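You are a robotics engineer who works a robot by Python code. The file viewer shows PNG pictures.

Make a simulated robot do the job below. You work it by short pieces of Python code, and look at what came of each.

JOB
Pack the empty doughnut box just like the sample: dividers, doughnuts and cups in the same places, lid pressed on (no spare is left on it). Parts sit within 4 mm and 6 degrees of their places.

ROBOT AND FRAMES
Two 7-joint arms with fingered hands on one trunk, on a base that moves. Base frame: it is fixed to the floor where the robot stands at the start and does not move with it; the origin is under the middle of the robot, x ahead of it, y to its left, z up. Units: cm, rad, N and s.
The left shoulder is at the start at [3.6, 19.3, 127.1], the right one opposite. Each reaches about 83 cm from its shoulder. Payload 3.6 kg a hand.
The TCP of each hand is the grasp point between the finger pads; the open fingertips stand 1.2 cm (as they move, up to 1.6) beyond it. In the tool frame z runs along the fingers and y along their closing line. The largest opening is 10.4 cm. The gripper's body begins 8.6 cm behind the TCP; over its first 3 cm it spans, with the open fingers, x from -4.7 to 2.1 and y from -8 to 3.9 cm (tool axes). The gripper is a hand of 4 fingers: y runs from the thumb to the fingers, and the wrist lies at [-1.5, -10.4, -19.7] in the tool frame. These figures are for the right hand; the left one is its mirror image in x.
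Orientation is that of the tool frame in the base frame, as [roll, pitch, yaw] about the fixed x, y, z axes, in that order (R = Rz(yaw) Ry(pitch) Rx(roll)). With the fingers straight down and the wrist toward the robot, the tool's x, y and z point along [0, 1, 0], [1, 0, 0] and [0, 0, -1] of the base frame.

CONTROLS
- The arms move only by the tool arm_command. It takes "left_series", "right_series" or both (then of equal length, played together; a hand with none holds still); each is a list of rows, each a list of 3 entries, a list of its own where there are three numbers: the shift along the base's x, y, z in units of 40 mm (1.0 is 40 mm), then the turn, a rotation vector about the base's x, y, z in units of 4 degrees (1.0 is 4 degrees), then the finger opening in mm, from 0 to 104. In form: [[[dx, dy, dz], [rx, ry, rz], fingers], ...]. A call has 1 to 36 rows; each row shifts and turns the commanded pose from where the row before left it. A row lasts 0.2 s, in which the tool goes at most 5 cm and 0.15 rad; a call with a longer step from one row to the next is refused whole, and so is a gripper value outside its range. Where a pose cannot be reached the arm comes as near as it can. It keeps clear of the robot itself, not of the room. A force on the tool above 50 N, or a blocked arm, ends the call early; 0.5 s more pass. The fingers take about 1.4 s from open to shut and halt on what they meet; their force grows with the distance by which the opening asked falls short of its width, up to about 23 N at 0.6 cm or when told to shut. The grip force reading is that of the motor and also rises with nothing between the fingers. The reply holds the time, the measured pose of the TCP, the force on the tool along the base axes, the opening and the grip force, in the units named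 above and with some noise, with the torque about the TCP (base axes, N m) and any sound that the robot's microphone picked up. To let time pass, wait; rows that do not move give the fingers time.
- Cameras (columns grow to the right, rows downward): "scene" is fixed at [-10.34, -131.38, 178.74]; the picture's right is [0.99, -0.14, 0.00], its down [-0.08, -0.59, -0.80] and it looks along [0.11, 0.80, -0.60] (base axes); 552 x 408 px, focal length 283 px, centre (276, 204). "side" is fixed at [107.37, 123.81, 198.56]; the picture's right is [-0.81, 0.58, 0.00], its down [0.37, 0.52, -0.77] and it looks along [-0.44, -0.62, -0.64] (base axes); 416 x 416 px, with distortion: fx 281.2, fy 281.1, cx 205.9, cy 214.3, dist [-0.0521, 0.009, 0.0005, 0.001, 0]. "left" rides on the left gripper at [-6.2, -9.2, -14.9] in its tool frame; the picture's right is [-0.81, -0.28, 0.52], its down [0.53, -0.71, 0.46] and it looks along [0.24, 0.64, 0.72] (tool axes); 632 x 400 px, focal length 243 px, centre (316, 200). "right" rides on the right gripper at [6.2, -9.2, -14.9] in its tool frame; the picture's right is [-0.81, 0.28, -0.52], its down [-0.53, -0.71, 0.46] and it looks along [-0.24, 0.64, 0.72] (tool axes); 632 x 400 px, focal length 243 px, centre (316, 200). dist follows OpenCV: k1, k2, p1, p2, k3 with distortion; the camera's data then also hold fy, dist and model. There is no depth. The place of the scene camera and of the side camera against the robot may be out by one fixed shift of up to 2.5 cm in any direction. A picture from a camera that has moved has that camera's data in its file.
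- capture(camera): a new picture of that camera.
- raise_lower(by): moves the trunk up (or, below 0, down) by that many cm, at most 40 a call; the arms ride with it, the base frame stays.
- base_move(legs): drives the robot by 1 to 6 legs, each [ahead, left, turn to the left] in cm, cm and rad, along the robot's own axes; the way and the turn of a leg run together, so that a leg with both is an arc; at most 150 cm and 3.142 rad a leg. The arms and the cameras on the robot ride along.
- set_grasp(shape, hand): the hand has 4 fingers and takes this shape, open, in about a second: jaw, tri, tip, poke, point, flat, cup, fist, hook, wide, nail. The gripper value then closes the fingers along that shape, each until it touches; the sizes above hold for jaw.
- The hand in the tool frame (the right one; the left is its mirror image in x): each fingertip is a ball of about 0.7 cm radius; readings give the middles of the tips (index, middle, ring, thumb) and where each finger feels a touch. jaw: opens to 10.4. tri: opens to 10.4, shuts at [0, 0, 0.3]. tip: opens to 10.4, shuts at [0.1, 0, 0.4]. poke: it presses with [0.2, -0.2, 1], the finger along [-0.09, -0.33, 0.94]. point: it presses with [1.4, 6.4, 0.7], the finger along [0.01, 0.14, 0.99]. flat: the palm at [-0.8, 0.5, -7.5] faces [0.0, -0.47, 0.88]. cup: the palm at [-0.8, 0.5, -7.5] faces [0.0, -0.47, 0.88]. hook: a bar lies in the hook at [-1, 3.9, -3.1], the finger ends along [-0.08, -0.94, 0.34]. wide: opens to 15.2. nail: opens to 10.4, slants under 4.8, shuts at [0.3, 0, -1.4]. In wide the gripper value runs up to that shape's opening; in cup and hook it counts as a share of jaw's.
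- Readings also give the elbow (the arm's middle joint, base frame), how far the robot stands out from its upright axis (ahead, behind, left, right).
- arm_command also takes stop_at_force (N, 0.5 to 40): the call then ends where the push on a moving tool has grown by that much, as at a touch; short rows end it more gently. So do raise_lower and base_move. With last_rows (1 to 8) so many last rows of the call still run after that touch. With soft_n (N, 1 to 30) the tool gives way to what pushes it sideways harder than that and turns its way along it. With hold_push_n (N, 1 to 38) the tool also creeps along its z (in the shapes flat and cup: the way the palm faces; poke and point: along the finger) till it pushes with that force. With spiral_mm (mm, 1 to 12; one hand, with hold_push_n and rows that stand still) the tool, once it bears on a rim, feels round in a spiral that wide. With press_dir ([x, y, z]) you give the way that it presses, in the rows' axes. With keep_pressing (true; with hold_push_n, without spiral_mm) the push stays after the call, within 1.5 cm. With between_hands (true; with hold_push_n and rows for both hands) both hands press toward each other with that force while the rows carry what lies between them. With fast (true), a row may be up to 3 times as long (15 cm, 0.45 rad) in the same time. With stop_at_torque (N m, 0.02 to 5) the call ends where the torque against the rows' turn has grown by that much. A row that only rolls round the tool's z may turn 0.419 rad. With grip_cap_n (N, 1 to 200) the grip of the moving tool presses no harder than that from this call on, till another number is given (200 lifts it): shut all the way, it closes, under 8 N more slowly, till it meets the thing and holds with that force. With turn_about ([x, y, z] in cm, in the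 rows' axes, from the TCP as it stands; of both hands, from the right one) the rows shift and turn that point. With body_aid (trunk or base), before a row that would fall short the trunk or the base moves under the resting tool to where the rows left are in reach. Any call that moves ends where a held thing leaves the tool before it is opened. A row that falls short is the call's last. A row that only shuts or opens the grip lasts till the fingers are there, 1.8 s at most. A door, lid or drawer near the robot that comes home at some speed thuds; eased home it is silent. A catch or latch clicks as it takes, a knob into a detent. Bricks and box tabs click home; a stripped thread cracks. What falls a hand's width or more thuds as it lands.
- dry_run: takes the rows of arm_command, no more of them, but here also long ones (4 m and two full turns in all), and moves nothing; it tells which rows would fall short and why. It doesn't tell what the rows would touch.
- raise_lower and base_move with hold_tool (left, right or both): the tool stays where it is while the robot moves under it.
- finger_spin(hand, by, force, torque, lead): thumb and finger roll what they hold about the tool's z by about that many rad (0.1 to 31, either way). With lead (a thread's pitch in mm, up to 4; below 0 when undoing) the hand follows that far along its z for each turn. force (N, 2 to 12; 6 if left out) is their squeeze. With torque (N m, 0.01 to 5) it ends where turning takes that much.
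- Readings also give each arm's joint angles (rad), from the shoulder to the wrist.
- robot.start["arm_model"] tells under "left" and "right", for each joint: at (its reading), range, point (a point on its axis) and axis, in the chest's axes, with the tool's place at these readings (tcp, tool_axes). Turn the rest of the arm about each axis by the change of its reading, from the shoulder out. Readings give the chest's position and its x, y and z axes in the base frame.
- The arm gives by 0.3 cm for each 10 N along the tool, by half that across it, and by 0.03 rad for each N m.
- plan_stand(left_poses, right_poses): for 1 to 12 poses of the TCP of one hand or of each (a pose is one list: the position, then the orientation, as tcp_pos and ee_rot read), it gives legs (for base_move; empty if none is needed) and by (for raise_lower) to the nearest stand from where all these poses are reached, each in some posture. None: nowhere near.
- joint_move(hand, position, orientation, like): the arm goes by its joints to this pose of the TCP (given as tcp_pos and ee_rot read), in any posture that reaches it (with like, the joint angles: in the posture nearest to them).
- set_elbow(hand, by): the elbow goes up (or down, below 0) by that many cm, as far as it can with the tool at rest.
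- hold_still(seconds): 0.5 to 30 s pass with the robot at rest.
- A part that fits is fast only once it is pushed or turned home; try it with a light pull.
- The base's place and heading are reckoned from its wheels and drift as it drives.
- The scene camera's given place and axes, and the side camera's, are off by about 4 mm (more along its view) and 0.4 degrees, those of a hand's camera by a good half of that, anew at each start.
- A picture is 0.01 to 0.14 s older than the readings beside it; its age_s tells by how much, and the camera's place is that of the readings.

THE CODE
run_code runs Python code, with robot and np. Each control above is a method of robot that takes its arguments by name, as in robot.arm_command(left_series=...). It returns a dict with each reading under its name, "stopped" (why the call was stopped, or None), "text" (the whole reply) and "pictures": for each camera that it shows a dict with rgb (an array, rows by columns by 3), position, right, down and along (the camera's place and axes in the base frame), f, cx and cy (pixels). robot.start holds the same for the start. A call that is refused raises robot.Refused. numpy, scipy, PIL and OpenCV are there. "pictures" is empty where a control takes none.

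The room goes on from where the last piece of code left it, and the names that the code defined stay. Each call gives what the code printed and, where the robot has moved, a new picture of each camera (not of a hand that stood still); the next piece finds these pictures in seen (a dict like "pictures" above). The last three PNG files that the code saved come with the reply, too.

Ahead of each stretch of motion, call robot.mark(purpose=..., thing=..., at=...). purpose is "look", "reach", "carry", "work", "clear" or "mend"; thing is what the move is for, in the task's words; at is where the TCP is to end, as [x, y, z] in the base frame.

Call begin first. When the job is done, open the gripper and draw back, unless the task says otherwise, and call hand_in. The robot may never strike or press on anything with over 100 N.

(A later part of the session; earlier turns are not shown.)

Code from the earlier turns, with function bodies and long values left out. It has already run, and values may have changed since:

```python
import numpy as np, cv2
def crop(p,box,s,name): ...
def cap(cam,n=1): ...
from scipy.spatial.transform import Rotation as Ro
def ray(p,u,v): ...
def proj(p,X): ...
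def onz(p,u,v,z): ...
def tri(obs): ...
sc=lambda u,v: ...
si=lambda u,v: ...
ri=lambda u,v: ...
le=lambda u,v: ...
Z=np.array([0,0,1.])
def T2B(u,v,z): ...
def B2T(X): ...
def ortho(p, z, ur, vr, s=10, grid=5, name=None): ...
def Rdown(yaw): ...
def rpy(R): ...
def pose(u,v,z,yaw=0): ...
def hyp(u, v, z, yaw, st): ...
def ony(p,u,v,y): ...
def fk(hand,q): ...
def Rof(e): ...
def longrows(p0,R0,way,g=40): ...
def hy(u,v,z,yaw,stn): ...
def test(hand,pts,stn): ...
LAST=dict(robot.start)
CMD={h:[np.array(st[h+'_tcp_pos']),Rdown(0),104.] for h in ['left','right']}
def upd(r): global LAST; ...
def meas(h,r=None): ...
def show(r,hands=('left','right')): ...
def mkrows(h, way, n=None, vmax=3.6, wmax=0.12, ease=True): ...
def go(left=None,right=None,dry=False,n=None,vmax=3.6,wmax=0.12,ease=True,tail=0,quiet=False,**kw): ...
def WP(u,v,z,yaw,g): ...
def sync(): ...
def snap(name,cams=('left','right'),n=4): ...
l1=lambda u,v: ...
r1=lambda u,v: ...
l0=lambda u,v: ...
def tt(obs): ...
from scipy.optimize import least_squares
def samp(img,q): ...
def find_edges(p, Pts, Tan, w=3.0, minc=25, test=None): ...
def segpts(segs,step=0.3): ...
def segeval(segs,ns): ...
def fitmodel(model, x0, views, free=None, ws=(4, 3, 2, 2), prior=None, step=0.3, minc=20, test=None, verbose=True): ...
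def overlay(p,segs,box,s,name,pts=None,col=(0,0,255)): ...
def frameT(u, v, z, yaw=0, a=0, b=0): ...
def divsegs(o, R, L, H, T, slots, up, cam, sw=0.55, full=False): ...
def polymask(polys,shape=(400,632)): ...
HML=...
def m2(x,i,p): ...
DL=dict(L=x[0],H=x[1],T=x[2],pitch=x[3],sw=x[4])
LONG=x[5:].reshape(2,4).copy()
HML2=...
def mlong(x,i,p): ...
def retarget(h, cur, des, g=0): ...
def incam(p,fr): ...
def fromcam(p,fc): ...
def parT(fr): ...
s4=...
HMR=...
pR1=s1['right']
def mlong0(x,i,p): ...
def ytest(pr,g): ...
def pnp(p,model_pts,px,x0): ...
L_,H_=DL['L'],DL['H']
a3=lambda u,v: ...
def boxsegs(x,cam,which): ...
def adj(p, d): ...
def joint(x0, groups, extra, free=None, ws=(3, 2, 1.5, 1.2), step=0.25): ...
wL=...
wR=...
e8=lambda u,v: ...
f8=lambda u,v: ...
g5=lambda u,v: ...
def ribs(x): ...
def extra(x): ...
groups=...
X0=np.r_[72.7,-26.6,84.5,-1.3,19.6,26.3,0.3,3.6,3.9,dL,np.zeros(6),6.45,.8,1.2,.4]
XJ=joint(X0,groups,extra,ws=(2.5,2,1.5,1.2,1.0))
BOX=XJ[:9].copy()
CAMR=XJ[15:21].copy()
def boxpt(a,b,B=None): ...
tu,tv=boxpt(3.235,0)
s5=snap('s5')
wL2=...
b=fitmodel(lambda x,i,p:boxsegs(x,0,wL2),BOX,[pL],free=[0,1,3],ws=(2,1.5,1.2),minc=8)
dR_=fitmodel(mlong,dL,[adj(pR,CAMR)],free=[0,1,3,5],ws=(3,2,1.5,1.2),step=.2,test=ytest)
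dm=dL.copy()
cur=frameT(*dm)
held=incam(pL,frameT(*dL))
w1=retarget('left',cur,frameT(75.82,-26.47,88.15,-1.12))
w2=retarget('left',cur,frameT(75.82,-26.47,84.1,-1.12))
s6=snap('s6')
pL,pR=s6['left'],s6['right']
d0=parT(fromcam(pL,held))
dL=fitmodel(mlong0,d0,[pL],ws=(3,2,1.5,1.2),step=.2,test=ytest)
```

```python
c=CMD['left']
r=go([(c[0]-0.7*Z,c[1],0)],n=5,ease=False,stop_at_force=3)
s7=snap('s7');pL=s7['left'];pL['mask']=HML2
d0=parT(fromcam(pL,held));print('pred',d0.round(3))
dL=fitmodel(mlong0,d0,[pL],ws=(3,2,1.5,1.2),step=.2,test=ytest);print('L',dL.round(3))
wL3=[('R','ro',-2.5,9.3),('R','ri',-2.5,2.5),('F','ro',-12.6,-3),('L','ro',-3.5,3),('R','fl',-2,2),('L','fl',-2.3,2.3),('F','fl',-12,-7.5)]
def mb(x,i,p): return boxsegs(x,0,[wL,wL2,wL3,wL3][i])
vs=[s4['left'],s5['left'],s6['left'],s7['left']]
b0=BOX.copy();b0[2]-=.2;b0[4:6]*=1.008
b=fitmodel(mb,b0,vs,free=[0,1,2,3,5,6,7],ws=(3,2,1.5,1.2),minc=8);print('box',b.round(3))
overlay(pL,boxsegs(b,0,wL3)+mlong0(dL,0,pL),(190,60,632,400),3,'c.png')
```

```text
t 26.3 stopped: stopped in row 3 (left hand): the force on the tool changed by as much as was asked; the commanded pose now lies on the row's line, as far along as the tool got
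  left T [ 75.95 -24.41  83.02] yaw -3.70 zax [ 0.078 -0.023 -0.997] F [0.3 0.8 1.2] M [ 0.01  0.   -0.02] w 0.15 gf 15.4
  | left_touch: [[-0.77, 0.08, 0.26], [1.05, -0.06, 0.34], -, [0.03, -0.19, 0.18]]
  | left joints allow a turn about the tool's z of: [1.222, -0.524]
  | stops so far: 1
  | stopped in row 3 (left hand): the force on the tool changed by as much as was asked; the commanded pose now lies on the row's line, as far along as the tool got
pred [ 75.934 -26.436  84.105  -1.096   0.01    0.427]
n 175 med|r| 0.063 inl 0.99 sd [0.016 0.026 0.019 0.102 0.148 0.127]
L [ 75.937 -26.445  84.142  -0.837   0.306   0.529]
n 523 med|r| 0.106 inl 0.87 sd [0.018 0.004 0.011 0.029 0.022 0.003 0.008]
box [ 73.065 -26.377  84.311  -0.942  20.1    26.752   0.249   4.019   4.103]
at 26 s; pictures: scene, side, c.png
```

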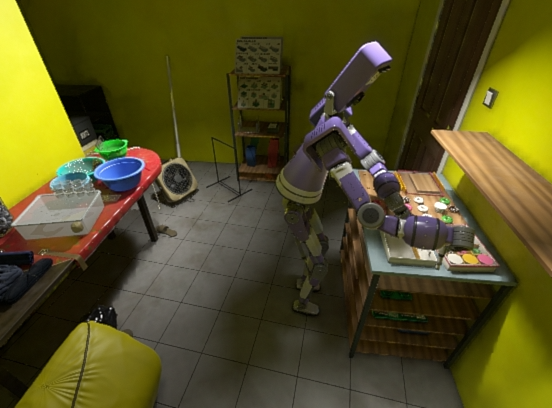

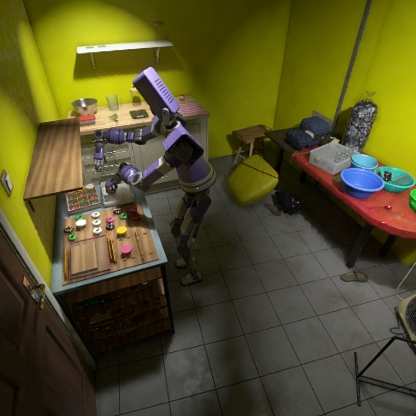

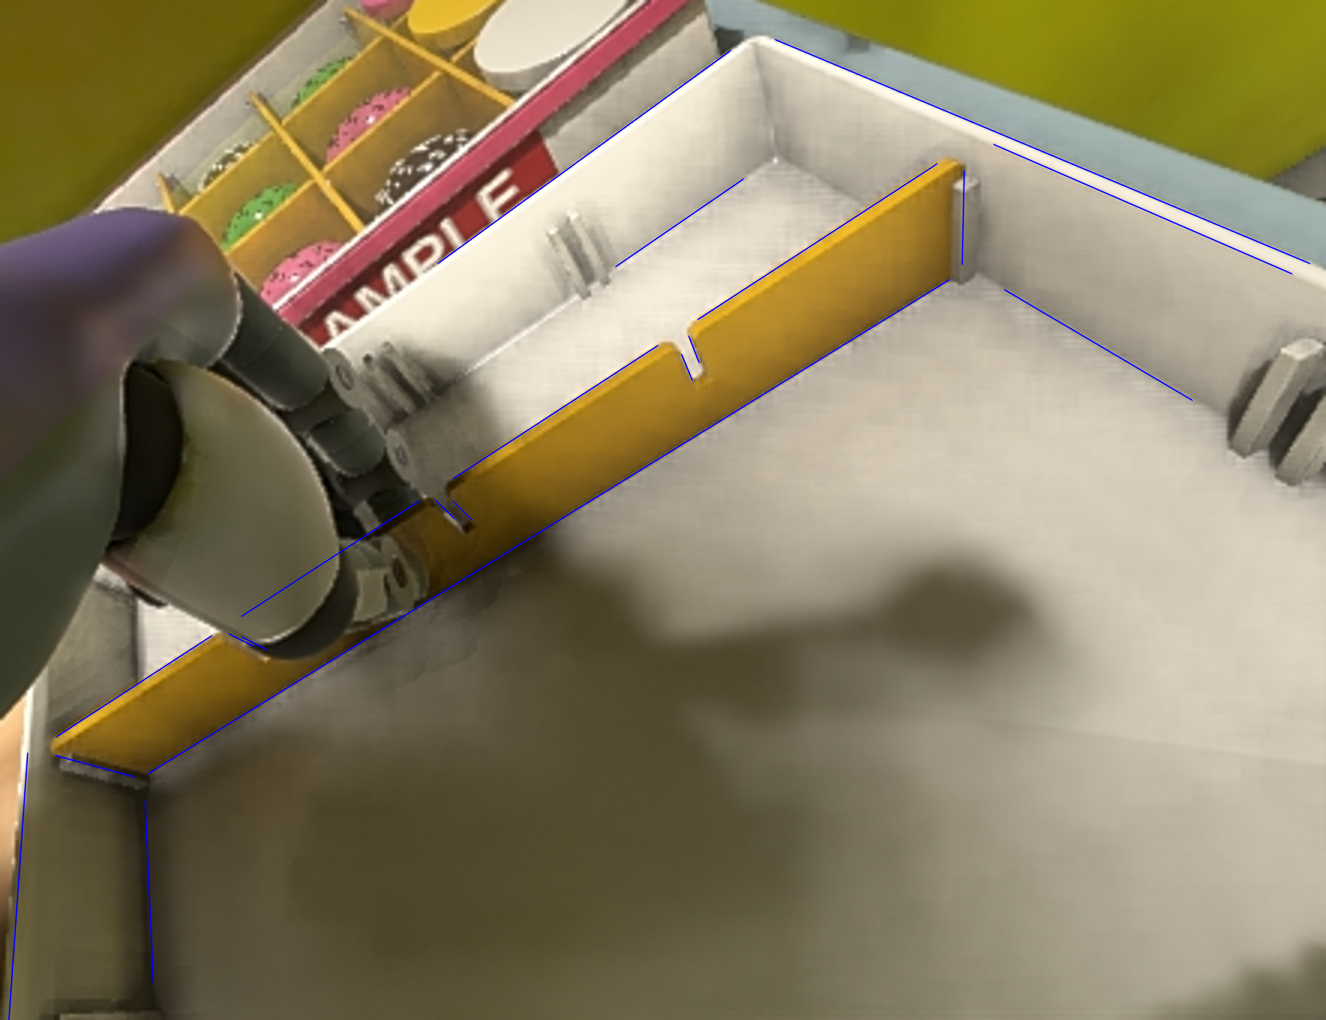

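```python
Rplace=w2[1];Pplace=w2[0].copy()
CMD['left'][1]=Rplace
curf=frameT(75.85,-26.46,84.1,-1.1,0,0.3)
CMD['left'][0]=T2B(B2T(Pplace)[0],B2T(Pplace)[1],B2T(Pplace)[2]-0.02)
g2=retarget('left',curf,frameT(LONG[1][0],LONG[1][1],LONG[1][2],LONG[1][3]),20)
print(B2T(g2[0]))
P0=B2T(CMD['left'][0]);G=B2T(g2[0])
way=[(T2B(P0[0],P0[1],86.5),Rplace,20),(T2B(76.5,-19,89.3),Rplace,24),(T2B(76.5,0,89.8),g2[1],26),(T2B(72,20,89.5),g2[1],26),(T2B(G[0],G[1],87.6),g2[1],26),(g2[0],g2[1],20)]
r=go(way,dry=True)
if 'every row' in r['text']:
    robot.mark(purpose='clear',thing='first long divider',at=[float(a) for a in way[0][0]])
    upd(robot.arm_command(left_series=[[[0,0,0],[0,0,0],20]]));CMD['left'][2]=20
    robot.mark(purpose='reach',thing='second long divider',at=[float(a) for a in g2[0]])
    r=go(way[:-1],vmax=3.6)
    s8=snap('s8');pL=s8['left'];pL['mask']=HML
    d8=fitmodel(mlong,list(LONG[1])+[0,0],[pL],ws=(3,2,1.5,1.2),step=.2);print(d8.round(3))
    crop(s8['right'],(95,0,400,260),4,'b.png')
```

```text
[68.01960509 31.41306005 83.6486542 ]
23 rows: every row is in reach
t 32.7 stopped: None
  left T [68.07 31.4  87.59] yaw -3.17 zax [ 0.085 -0.024 -0.996] F [ 0.2  0.6 -0.1] M [-0.03  0.    0.  ] w 2.54 gf 0.0
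  | left joints allow a turn about the tool's z of: [0.349, -2.269]
  | stops so far: 1
n 271 med|r| 0.05 inl 0.99 sd [0.007 0.009 0.012 0.039 0.07  0.084]
[68.028 29.19  84.605 -0.674  0.058  0.12 ]
at 33 s; pictures: scene, left, side, b.png
```

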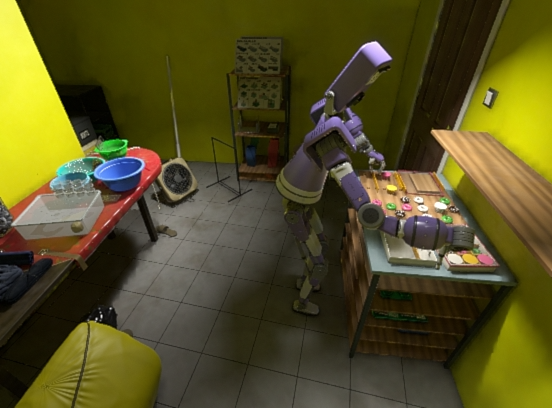

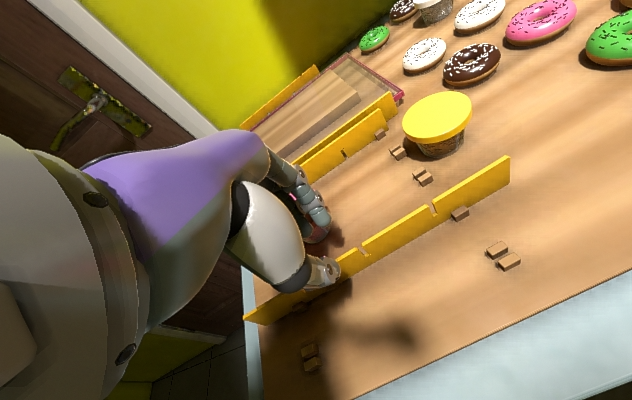

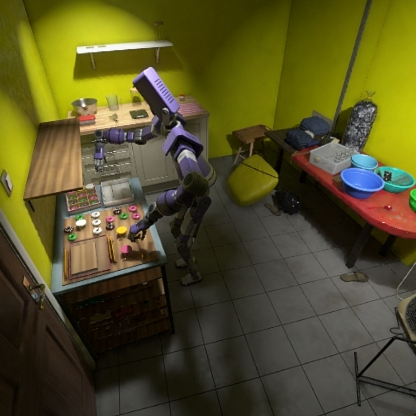

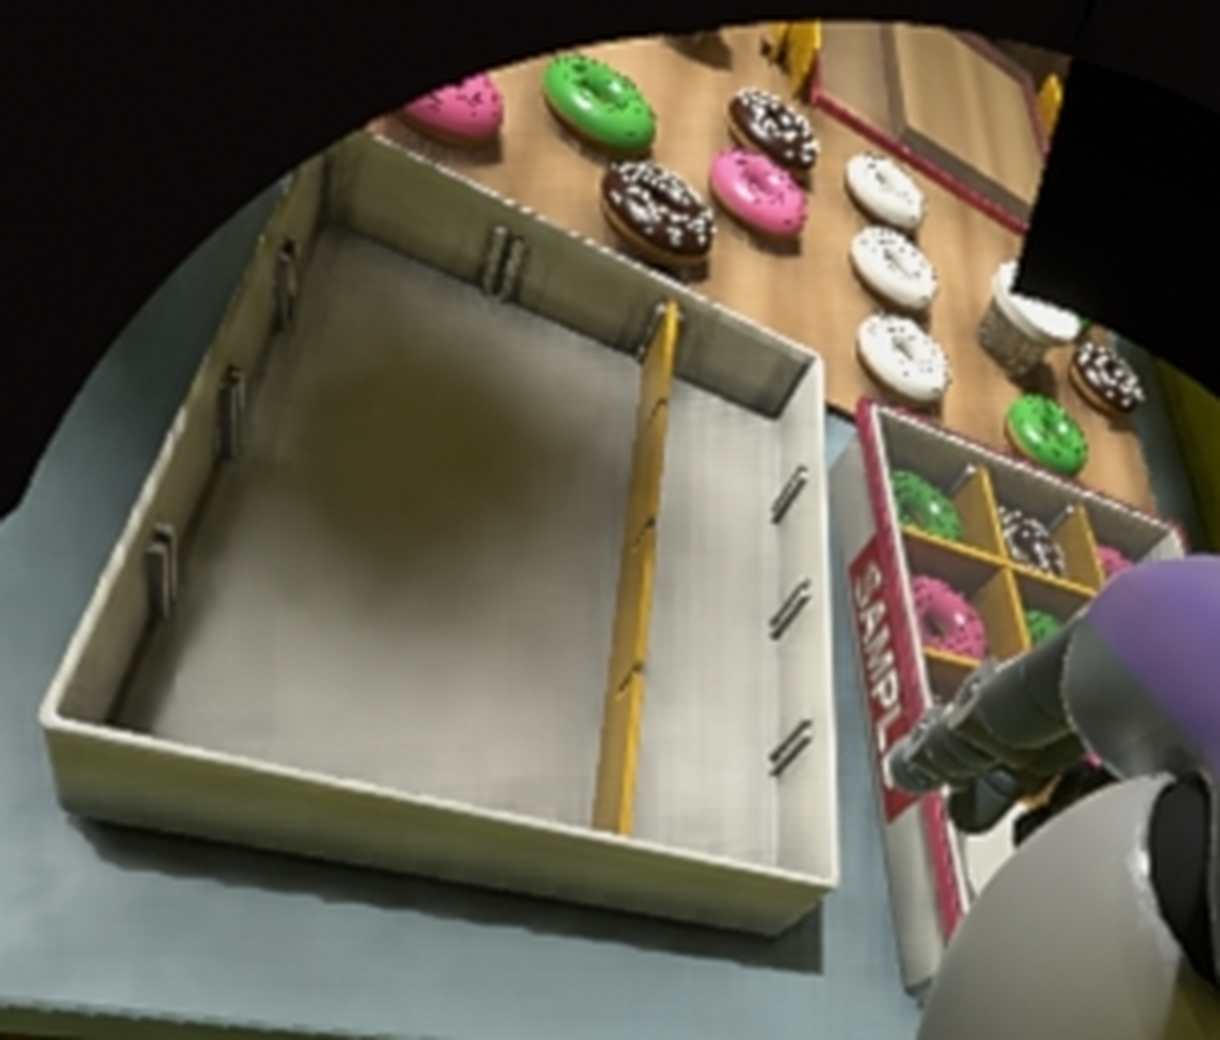

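```python
r=go([g2],vmax=1.6,quiet=True)
r=upd(robot.arm_command(left_series=[[[0,0,0],[0,0,0],0]],grip_cap_n=15));CMD['left'][2]=0;show(r,['left'])
s9=snap('s9',('left',));p=s9['left'];p['mask']=HML2
xx=fitmodel(mlong0,d8,[p],ws=(4,3,2,1.5,1.2),step=.2,test=ytest);print(xx.round(3))
held=incam(p,frameT(*xx))
end=retarget('left',frameT(*xx),frameT(69.4,-26.33,88.8,-1.1))
R0=CMD['left'][1];G=B2T(CMD['left'][0]);E=B2T(end[0])
way=[(T2B(G[0],G[1],85.8),R0,0),(T2B(68.3,29.5,90),R0,0),(T2B(73,15,91),end[1],0),(T2B(74,-5,90.5),end[1],0),(T2B(E[0]+.3,E[1]+3,89.2),end[1],0),end]
r=go(way,dry=True)
if 'every row' in r['text'] and LAST['left_finger_force']>8:
    robot.mark(purpose='carry',thing='second long divider',at=[float(a) for a in T2B(69.4,-24.2,83.1)])
    r=go(way,vmax=3.4)
    s10=snap('s10');pL,pR=s10['left'],s10['right'];pL['mask']=HML2
    d0=parT(fromcam(pL,held));print('pred',d0.round(3))
    dL=fitmodel(mlong0,d0,[pL],ws=(4,3,2,1.5,1.2),step=.2,test=ytest);print('L',dL.round(3))
    overlay(pL,mlong0(dL,0,pL)+mlong0([75.9,-26.45,84.14,-1.1,0,0],0,pL),(190,40,632,400),3,'c.png')
    crop(pR,(95,0,400,260),4,'b.png')
```

```text
t 35.5 stopped: None
  left T [68.01 31.28 83.7 ] yaw -3.18 zax [ 0.083 -0.023 -0.996] F [ 0.4 -1.   0. ] M [ 0.02 -0.    0.03] w 0.02 gf 15.1
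  | left_touch: [[-1.02, 0.27, 0.38], [0.83, 0.07, 0.21], -, [0.02, -0.24, 0.3]]
  | left joints allow a turn about the tool's z of: [0.349, -2.443]
  | stops so far: 1
n 179 med|r| 0.072 inl 0.92 sd [0.014 0.008 0.017 0.07  0.096 0.118]
[67.838 29.192 84.52  -0.983 -0.408 -4.752]
22 rows: every row is in reach
t 40.5 stopped: None
  left T [ 69.55 -24.12  87.85] yaw -3.37 zax [ 0.007 -0.012 -1.   ] F [ 0.2 -0.4 -0.7] M [0.03 0.01 0.  ] w 0.02 gf 14.6
  | left_touch: [[-0.87, 0.16, 0.41], [0.82, 0.17, 0.24], -, [-0.07, -0.2, 0.36]]
  | left joints allow a turn about the tool's z of: [2.618, -0.698]
  | stops so far: 1
pred [ 69.474 -26.289  88.729  -1.046   0.012  -0.351]
n 70 med|r| 0.475 inl 0.57 sd [0.046 0.019 0.063 0.137 0.226 2.671]
L [ 68.809 -26.556  89.588   2.941   9.017   1.756]
at 41 s; pictures: scene, left, side, c.png, b.png
```

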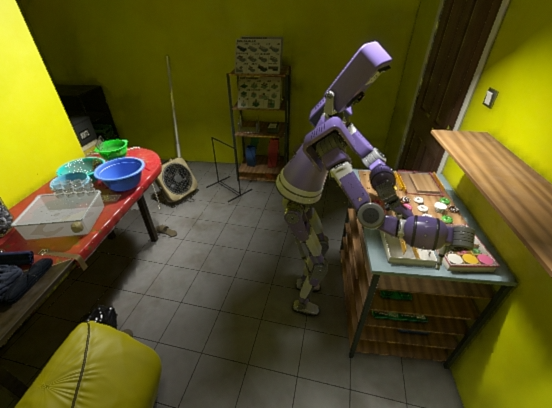

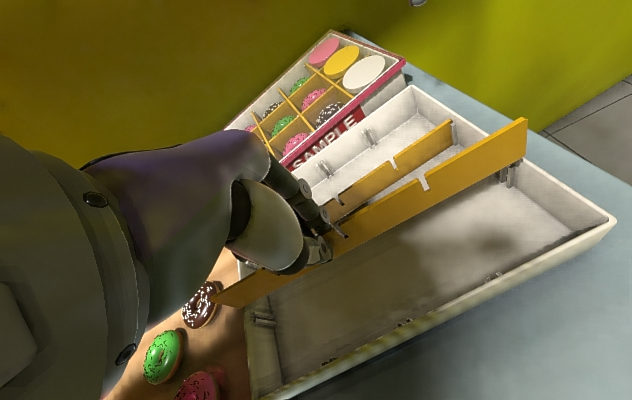

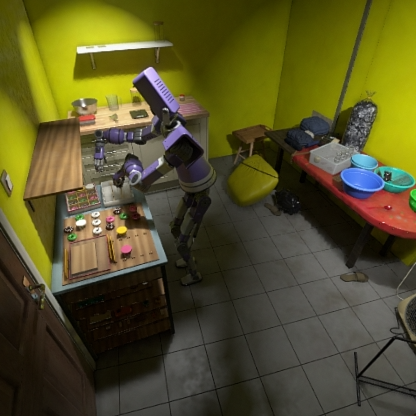

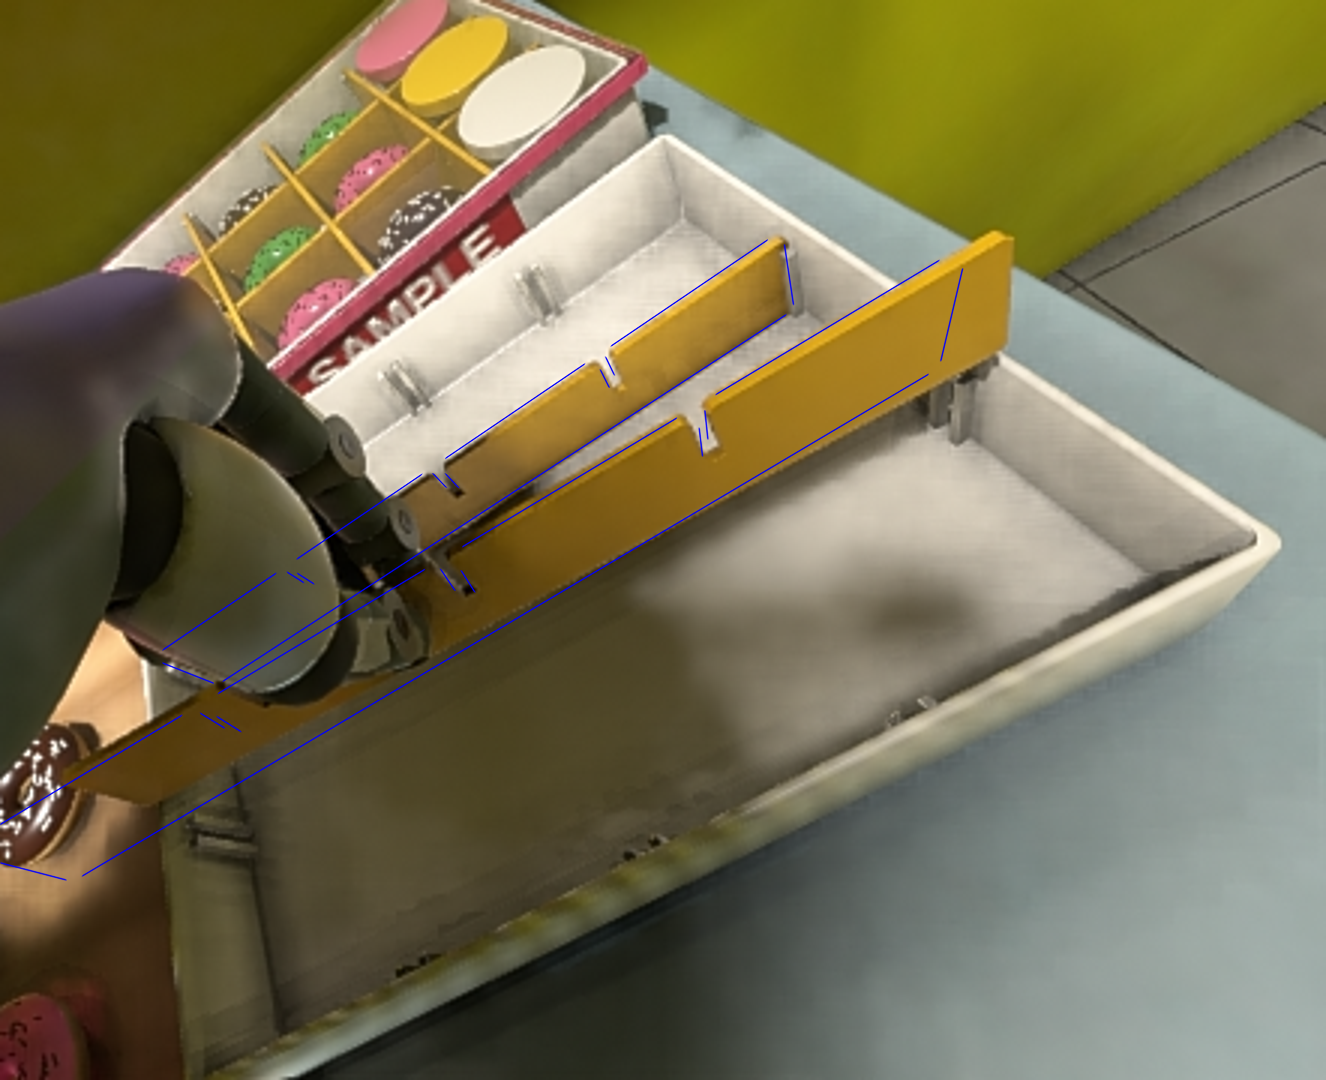

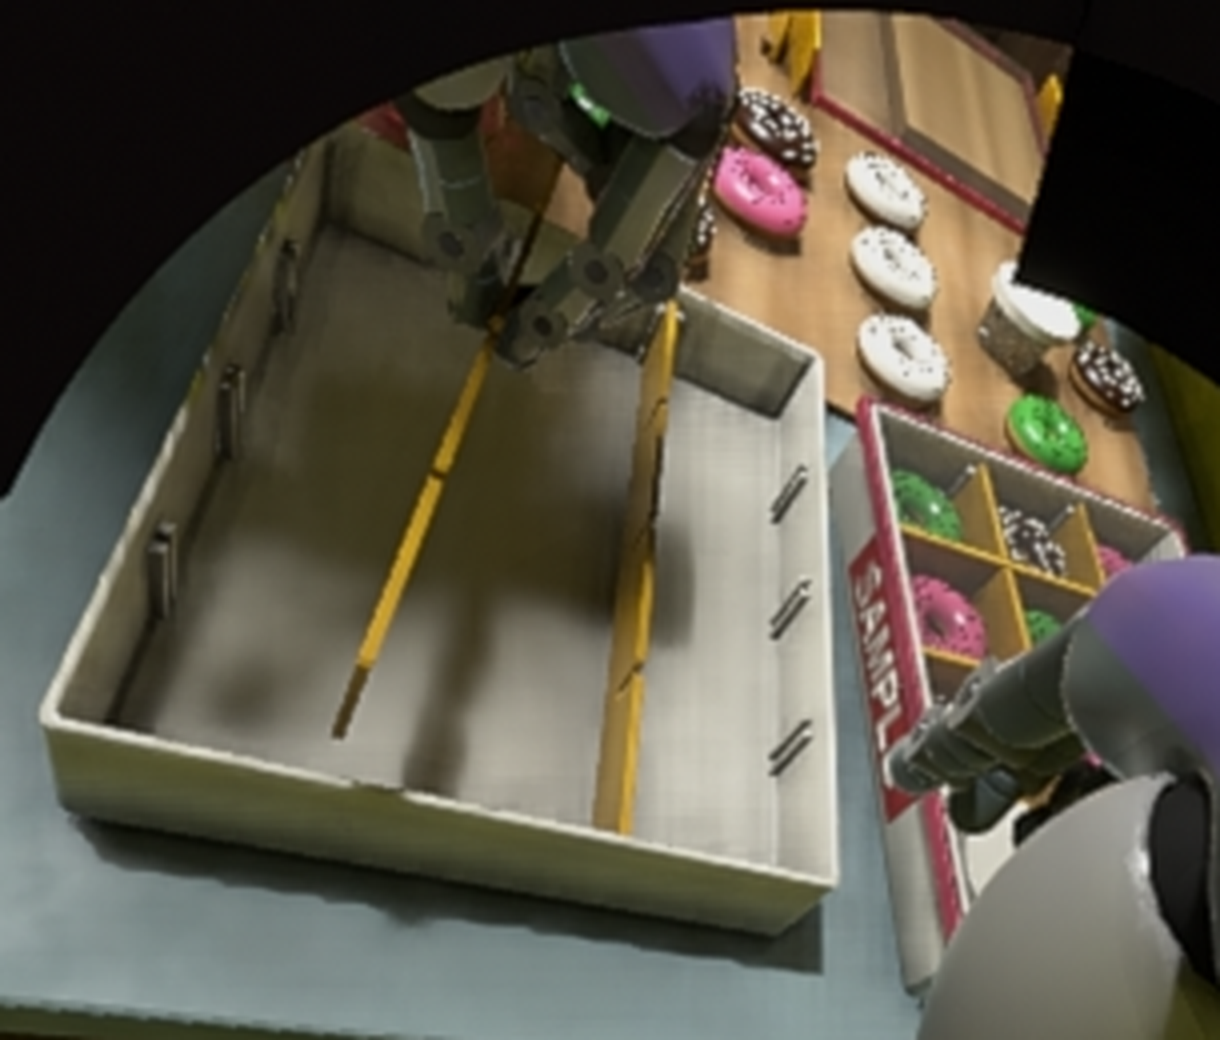

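```python
c3=lambda u,v:(190+u/3,40+v/3)
xi,e=pnp(pL,[(-.15,-L_/2,0),(-.15,-L_/2,-H_),(-.15,L_/2,0),(-.15,L_/2,-H_),(-.15,-DL['pitch'],-H_/2)],[c3(1014,238),c3(1007,348),c3(62,778),c3(143,806),c3(714,458)],d0);print(xi.round(2),e)
dL=fitmodel(mlong0,xi,[pL],ws=(2,1.5,1.2,1.2),step=.2,test=ytest,minc=10);print('L',dL.round(3))
wL4=[('R','ro',-9.3,-4.5),('R','ri',-9.3,-4.5),('R','ro',-1,9.3),('R','ri',4,9.3),('F','ro',-12.6,1),('L','ro',-9,-3.5),('R','fl',-8,-4.3),('L','fl',-9,-4),('F','fl',-12,-7.5),('F','fl',-5.5,-1),('N','ri',-12,10),('R','fl',6,9)]
def mb4(x,i,p):
    return boxsegs(x[:9],0,wL4)
b=fitmodel(mb4,BOX,[pL],free=[0,1,3,4,5,7],ws=(2,1.5,1.2),minc=8);print('box',b.round(3))
def mseat(x,i,p):
    S_=mlong0(x,i,p);return [S_[0],S_[1],(S_[4][0],S_[4][0]*.55+S_[4][1]*.45),S_[5],S_[7],S_[8]]
d1=fitmodel(mseat,[75.9,-26.45,84.14,-1.1,0,0],[pL],free=[0,1,3,5],ws=(2,1.5,1.2),step=.2,test=ytest,minc=10);print('first',d1.round(3))
overlay(pL,mlong0(dL,0,pL)+mseat(d1,0,pL)+boxsegs(b,0,wL4),(190,70,632,400),3,'c.png')
pR['mask']=HMR
def mtop(x,i,p):
    o,R=frameT(*x);X=lambda a,b,c:o+R@np.array([a,b,c])
    return [(X(s_*.16,-12.5,0),X(s_*.16,-7,0)) for s_ in(-1,1)]+[(X(s_*.16,-6,0),X(s_*.16,-.5,0)) for s_ in(-1,1)]+[(X(s_*.16,-L_/2,-.3),X(s_*.16,-L_/2,-3)) for s_ in(-1,1)]
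dR_=fitmodel(mtop,dL,[adj(pR,CAMR)],free=[0,3,5],ws=(1.5,1.2,1),step=.2,test=ytest,minc=10);print('R',dR_.round(3))
overlay(adj(pR,CAMR),mtop(dL,0,0)+boxsegs(b,0,wR),(95,20,320,245),5,'b.png')
```

```text
[ 69.5  -26.25  88.97  -5.52  -1.14   4.13] 1.5123913660461596
n 153 med|r| 0.104 inl 0.95 sd [0.009 0.011 0.014 0.045 0.073 0.137]
L [ 69.465 -26.269  88.917  -5.209  -1.294   3.825]
n 277 med|r| 0.114 inl 0.96 sd [0.005 0.006 0.022 0.01  0.012 0.011]
box [ 72.661 -26.447  84.651  -0.967  19.834  26.27    0.249   3.914   4.103]
n 122 med|r| 0.063 inl 0.98 sd [0.012 0.014 0.084 0.157]
first [ 75.77  -26.534  84.14   -0.878   0.     -0.757]
n 89 med|r| 0.383 inl 0.63 sd [0.012 0.127 0.638]
R [ 69.232 -26.269  88.917  -3.615  -1.294   4.975]
at 41 s; pictures: c.png, b.png
```

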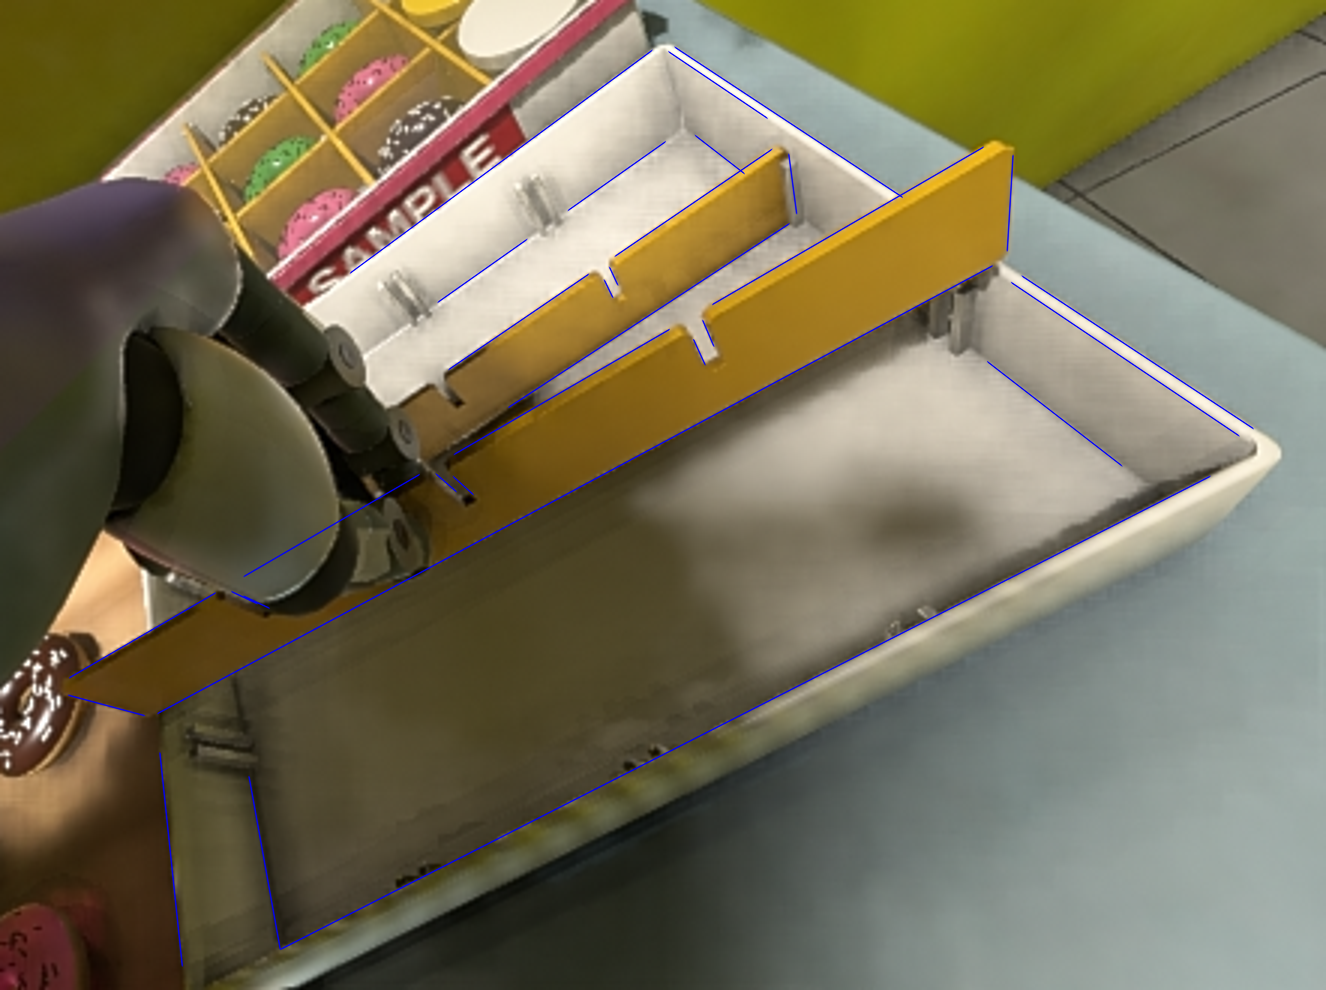

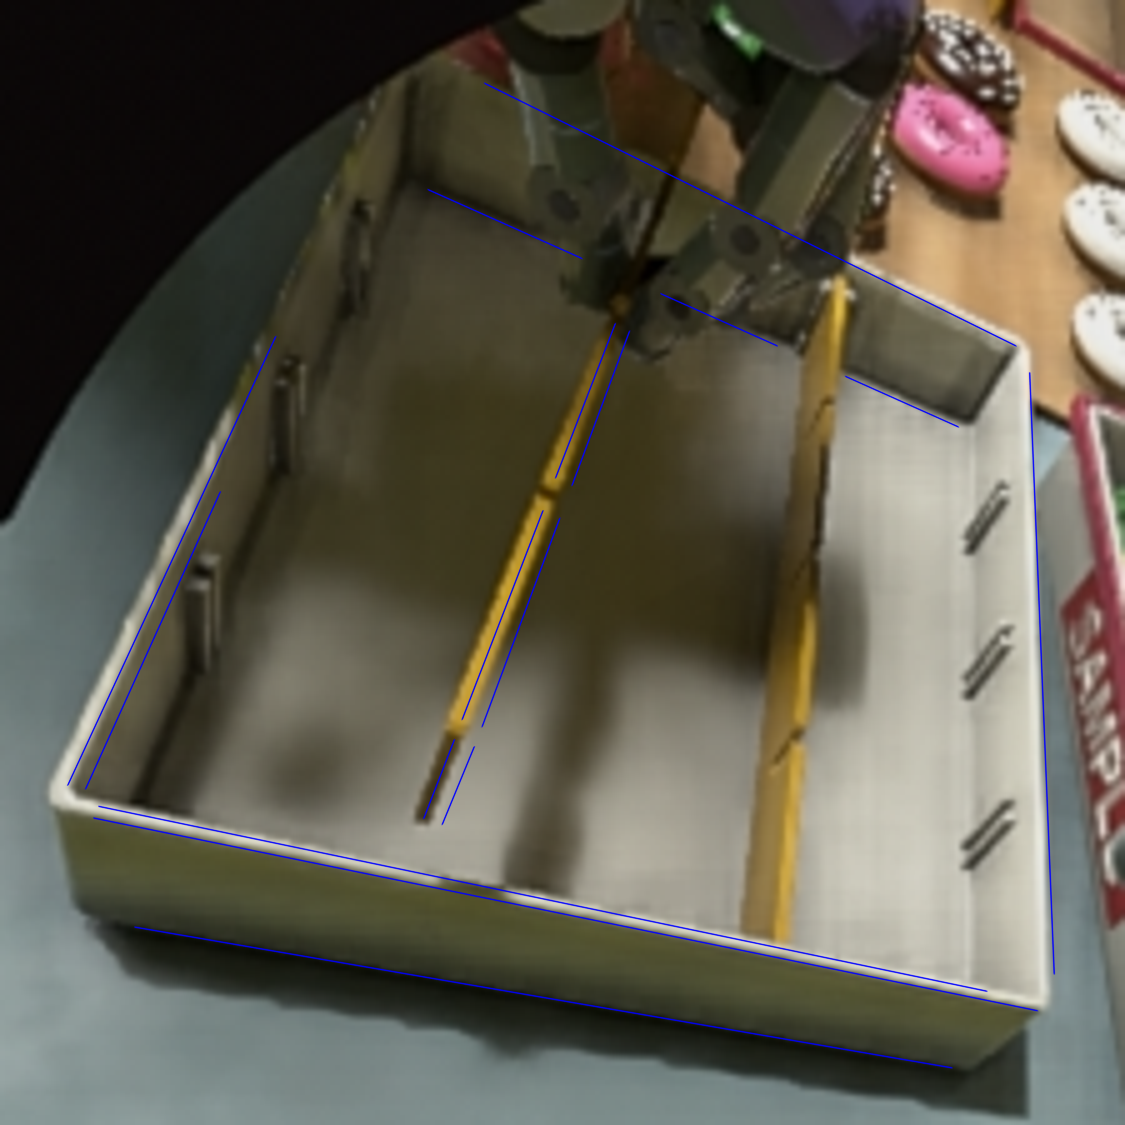

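```python
BOX=b.copy()
cur=frameT(*dL);held=incam(pL,cur)
tu,tv=boxpt(-3.23,0)
r=go([retarget('left',cur,frameT(tu,tv,88.4,BOX[3]))],n=4)
s11=snap('s11');pL,pR=s11['left'],s11['right'];pL['mask']=HML2;pR['mask']=HMR
d0=parT(fromcam(pL,held));print('pred',d0.round(3),'target',tu,tv)
dL=fitmodel(mlong0,d0,[pL],ws=(3,2,1.5,1.2),step=.2,test=ytest,minc=10);print('L',dL.round(3))
b=fitmodel(mb4,BOX,[pL],free=[0,1,3],ws=(2,1.5,1.2),minc=8);print('box',b.round(3),boxpt(-3.23,0,b))
bR=fitmodel(lambda x,i,p:boxsegs(x,0,wR),BOX,[adj(pR,CAMR)],free=[0,1,3],ws=(2,1.5,1.2),minc=8);print('boxR',bR.round(3),boxpt(-3.23,0,bR))
d0=dL.copy();d0[0]-=.15
dR_=fitmodel(mtop,d0,[adj(pR,CAMR)],free=[0,3,5],ws=(1.5,1.2,1),step=.2,test=ytest,minc=10);print('R',dR_.round(3))
overlay(pL,mlong0(dL,0,pL)+boxsegs(b,0,wL4),(190,70,632,400),3,'c.png')
overlay(adj(pR,CAMR),mtop(dR_,0,0)+boxsegs(bR,0,wR),(95,20,320,245),4,'b.png')
```

```text
t 41.7 stopped: None
  left T [ 69.39 -24.23  87.44] yaw 1.17 zax [ 0.075  0.011 -0.997] F [0.3 1.  0.1] M [-0.01  0.03  0.03] w 0.02 gf 14.6
  | left_touch: [[-0.82, 0.11, 0.37], [0.7, 0.2, 0.32], -, [-0.09, -0.12, 0.37]]
  | left joints allow a turn about the tool's z of: [1.571, -0.698]
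  | stops so far: 1
pred [ 69.384 -26.353  88.23   -0.84    0.155   0.036] target 69.43118270484312 -26.392779120089546
n 176 med|r| 0.12 inl 0.94 sd [0.008 0.009 0.011 0.04  0.064 0.122]
L [ 69.446 -26.384  88.234   0.342   0.528  -0.235]
n 232 med|r| 0.341 inl 0.82 sd [0.004 0.004 0.024]
box [ 72.547 -26.533  84.651  -0.906  19.834  26.27    0.249   3.914   4.103] [ 69.31701562 -26.48149008]
n 400 med|r| 0.236 inl 0.76 sd [0.009 0.004 0.04 ]
boxR [ 72.57  -26.385  84.651  -1.109  19.834  26.27    0.249   3.914   4.103] [ 69.34034982 -26.32279153]
n 123 med|r| 0.539 inl 0.63 sd [0.012 0.085 0.374]
R [ 69.407 -26.384  88.234  -0.042   0.528   0.815]
at 42 s; pictures: scene, left, side, c.png, b.png
```

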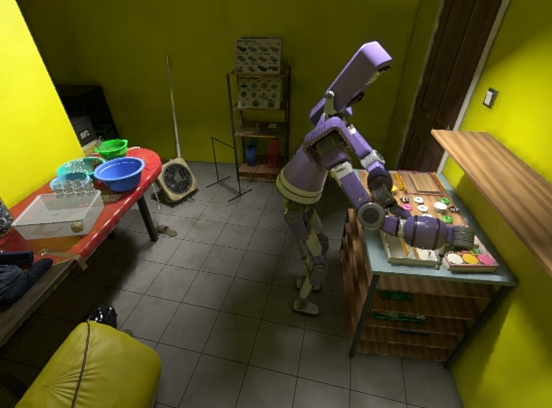

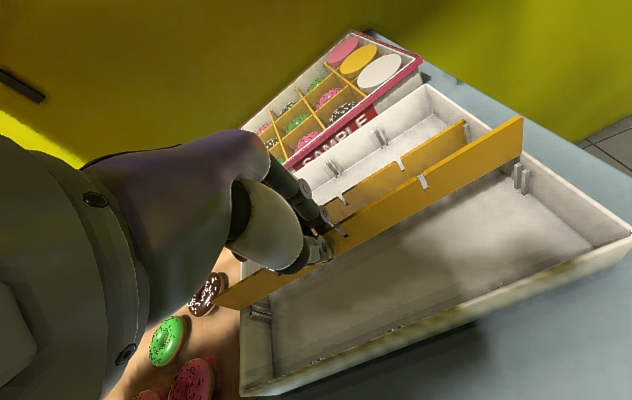

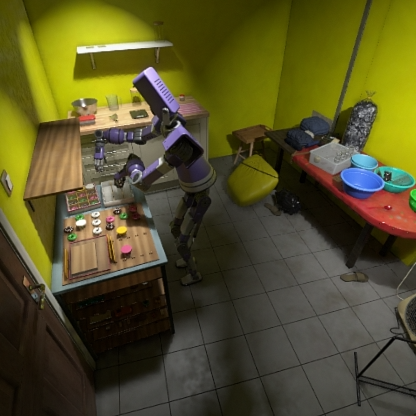

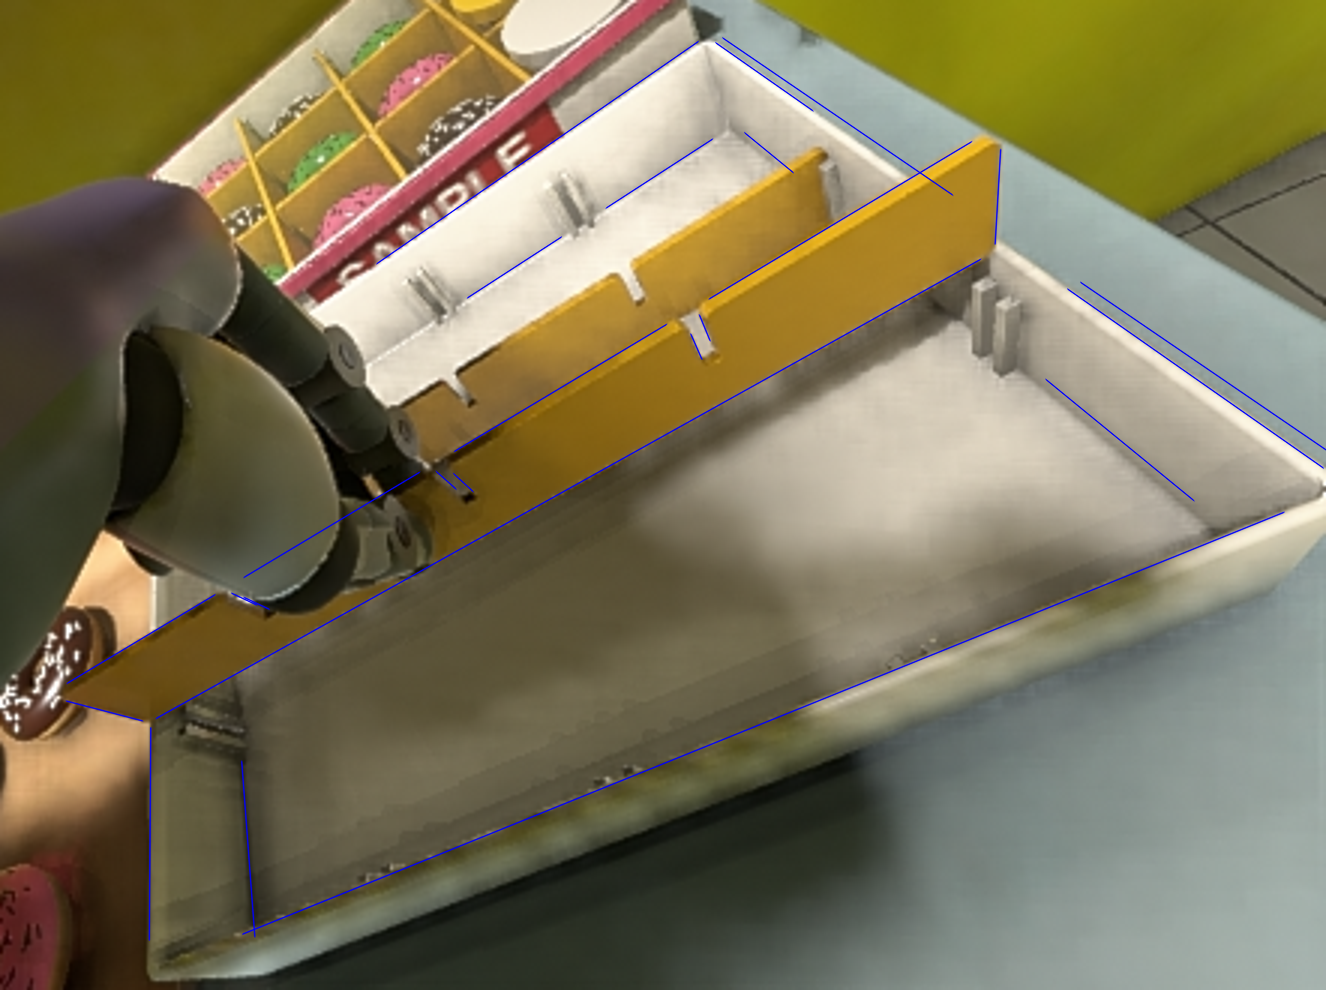

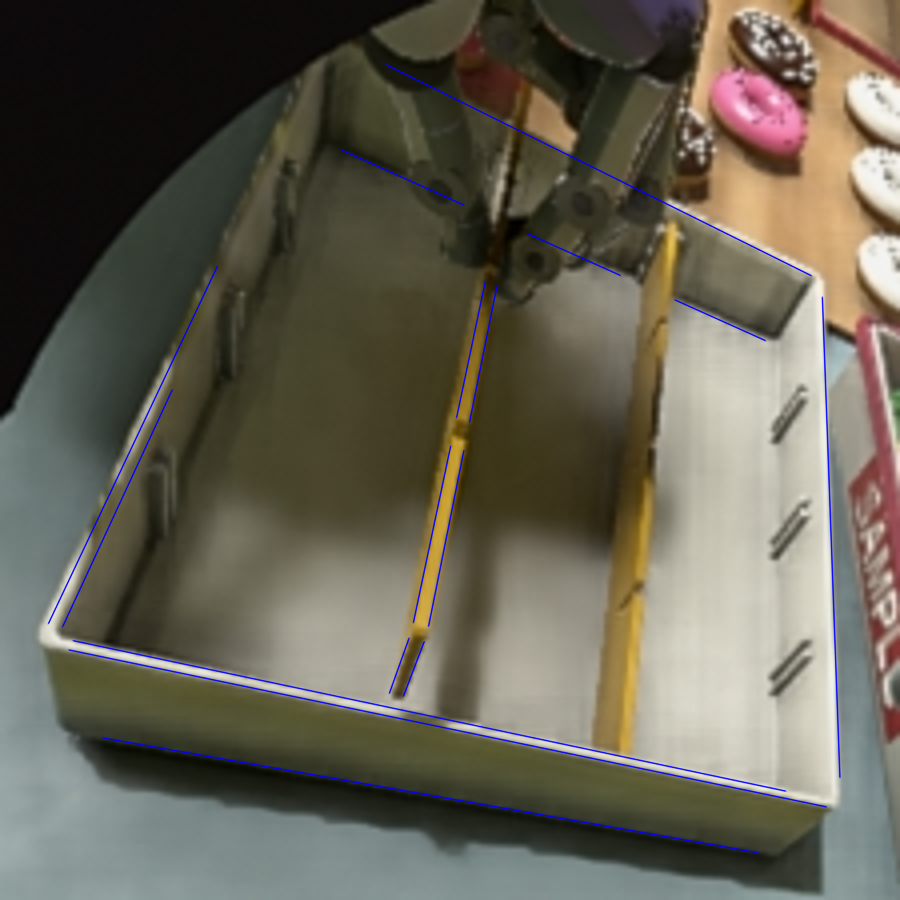

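```python
def fitbox(p,which,B=None,starts=((0,0,0),(0,0,-.15),(0,0,.15),(0,.12,0),(0,-.12,0)),minc=8,verbose=True):
    B=BOX if B is None else B
    best=None
    for s_ in starts:
        x0=np.r_[B[:9],0,0];x0[:3]+=s_
        mdl=lambda x,i,p:boxsegs(x,0,which)
        x=fitmodel(mdl,x0,[p],free=[0,1,2,3,9,10],ws=(1.8,1.4,1.2),minc=minc,verbose=False,prior=lambda x:x[9:11]*0.8)
        S_=mdl(x,0,p);Pp,Tt=segeval(S_,segpts(S_));f,n,ok=find_edges(p,Pp,Tt,1.2,minc);rr=abs(((proj(p,Pp)-f)*n).sum(1))
        sc_=((rr<.3)&ok).mean()
        if best is None or sc_>best[0]: best=(sc_,x)
    if verbose: print('boxfit score %.2f'%best[0],best[1][[0,1,2,3,9,10]].round(3))
    return best[1]
def bframe(b): return frameT(*b[:4],*(b[9:11] if len(b)>9 else (0,0)))
def rel(b,d):
    o,R=bframe(b);o2,R2=frameT(*d)
    return np.r_[R.T@(o2-o),Ro.from_matrix(R.T@R2).as_euler('ZXY',degrees=True)]
def inbox(b,a,c,z,yaw=0):
    o,R=bframe(b);return o+R@np.array([a,c,z]),R@Ro.from_euler('z',yaw,degrees=True).as_matrix()
b=fitbox(pL,wL4);print('rel',rel(b,dL).round(3))
overlay(pL,mlong0(dL,0,pL)+boxsegs(b,0,wL4),(190,70,632,400),3,'c.png')
b5=fitbox(s5['left'],wL2);b7=fitbox(s7['left'],wL3);b10=fitbox(s10['left'],wL4)
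print(rel(b7,[75.937,-26.445,84.142,-0.837,0.306,0.529]).round(3))
```

```text
boxfit score 0.77 [ 72.582 -26.375  84.544  -0.791   0.285  -0.189]
rel [-3.122 -0.034  3.7    1.132  0.247 -0.04 ]
boxfit score 0.86 [ 72.749 -26.527  84.551  -0.93    0.445  -0.121]
boxfit score 0.81 [ 72.983 -26.419  84.545  -1.184  -0.106   0.409]
boxfit score 0.79 [ 72.661 -26.453  84.654  -0.963   0.046   0.028]
[ 2.957  0.036 -0.381  0.35   0.409  0.119]
at 42 s; pictures: c.png
```

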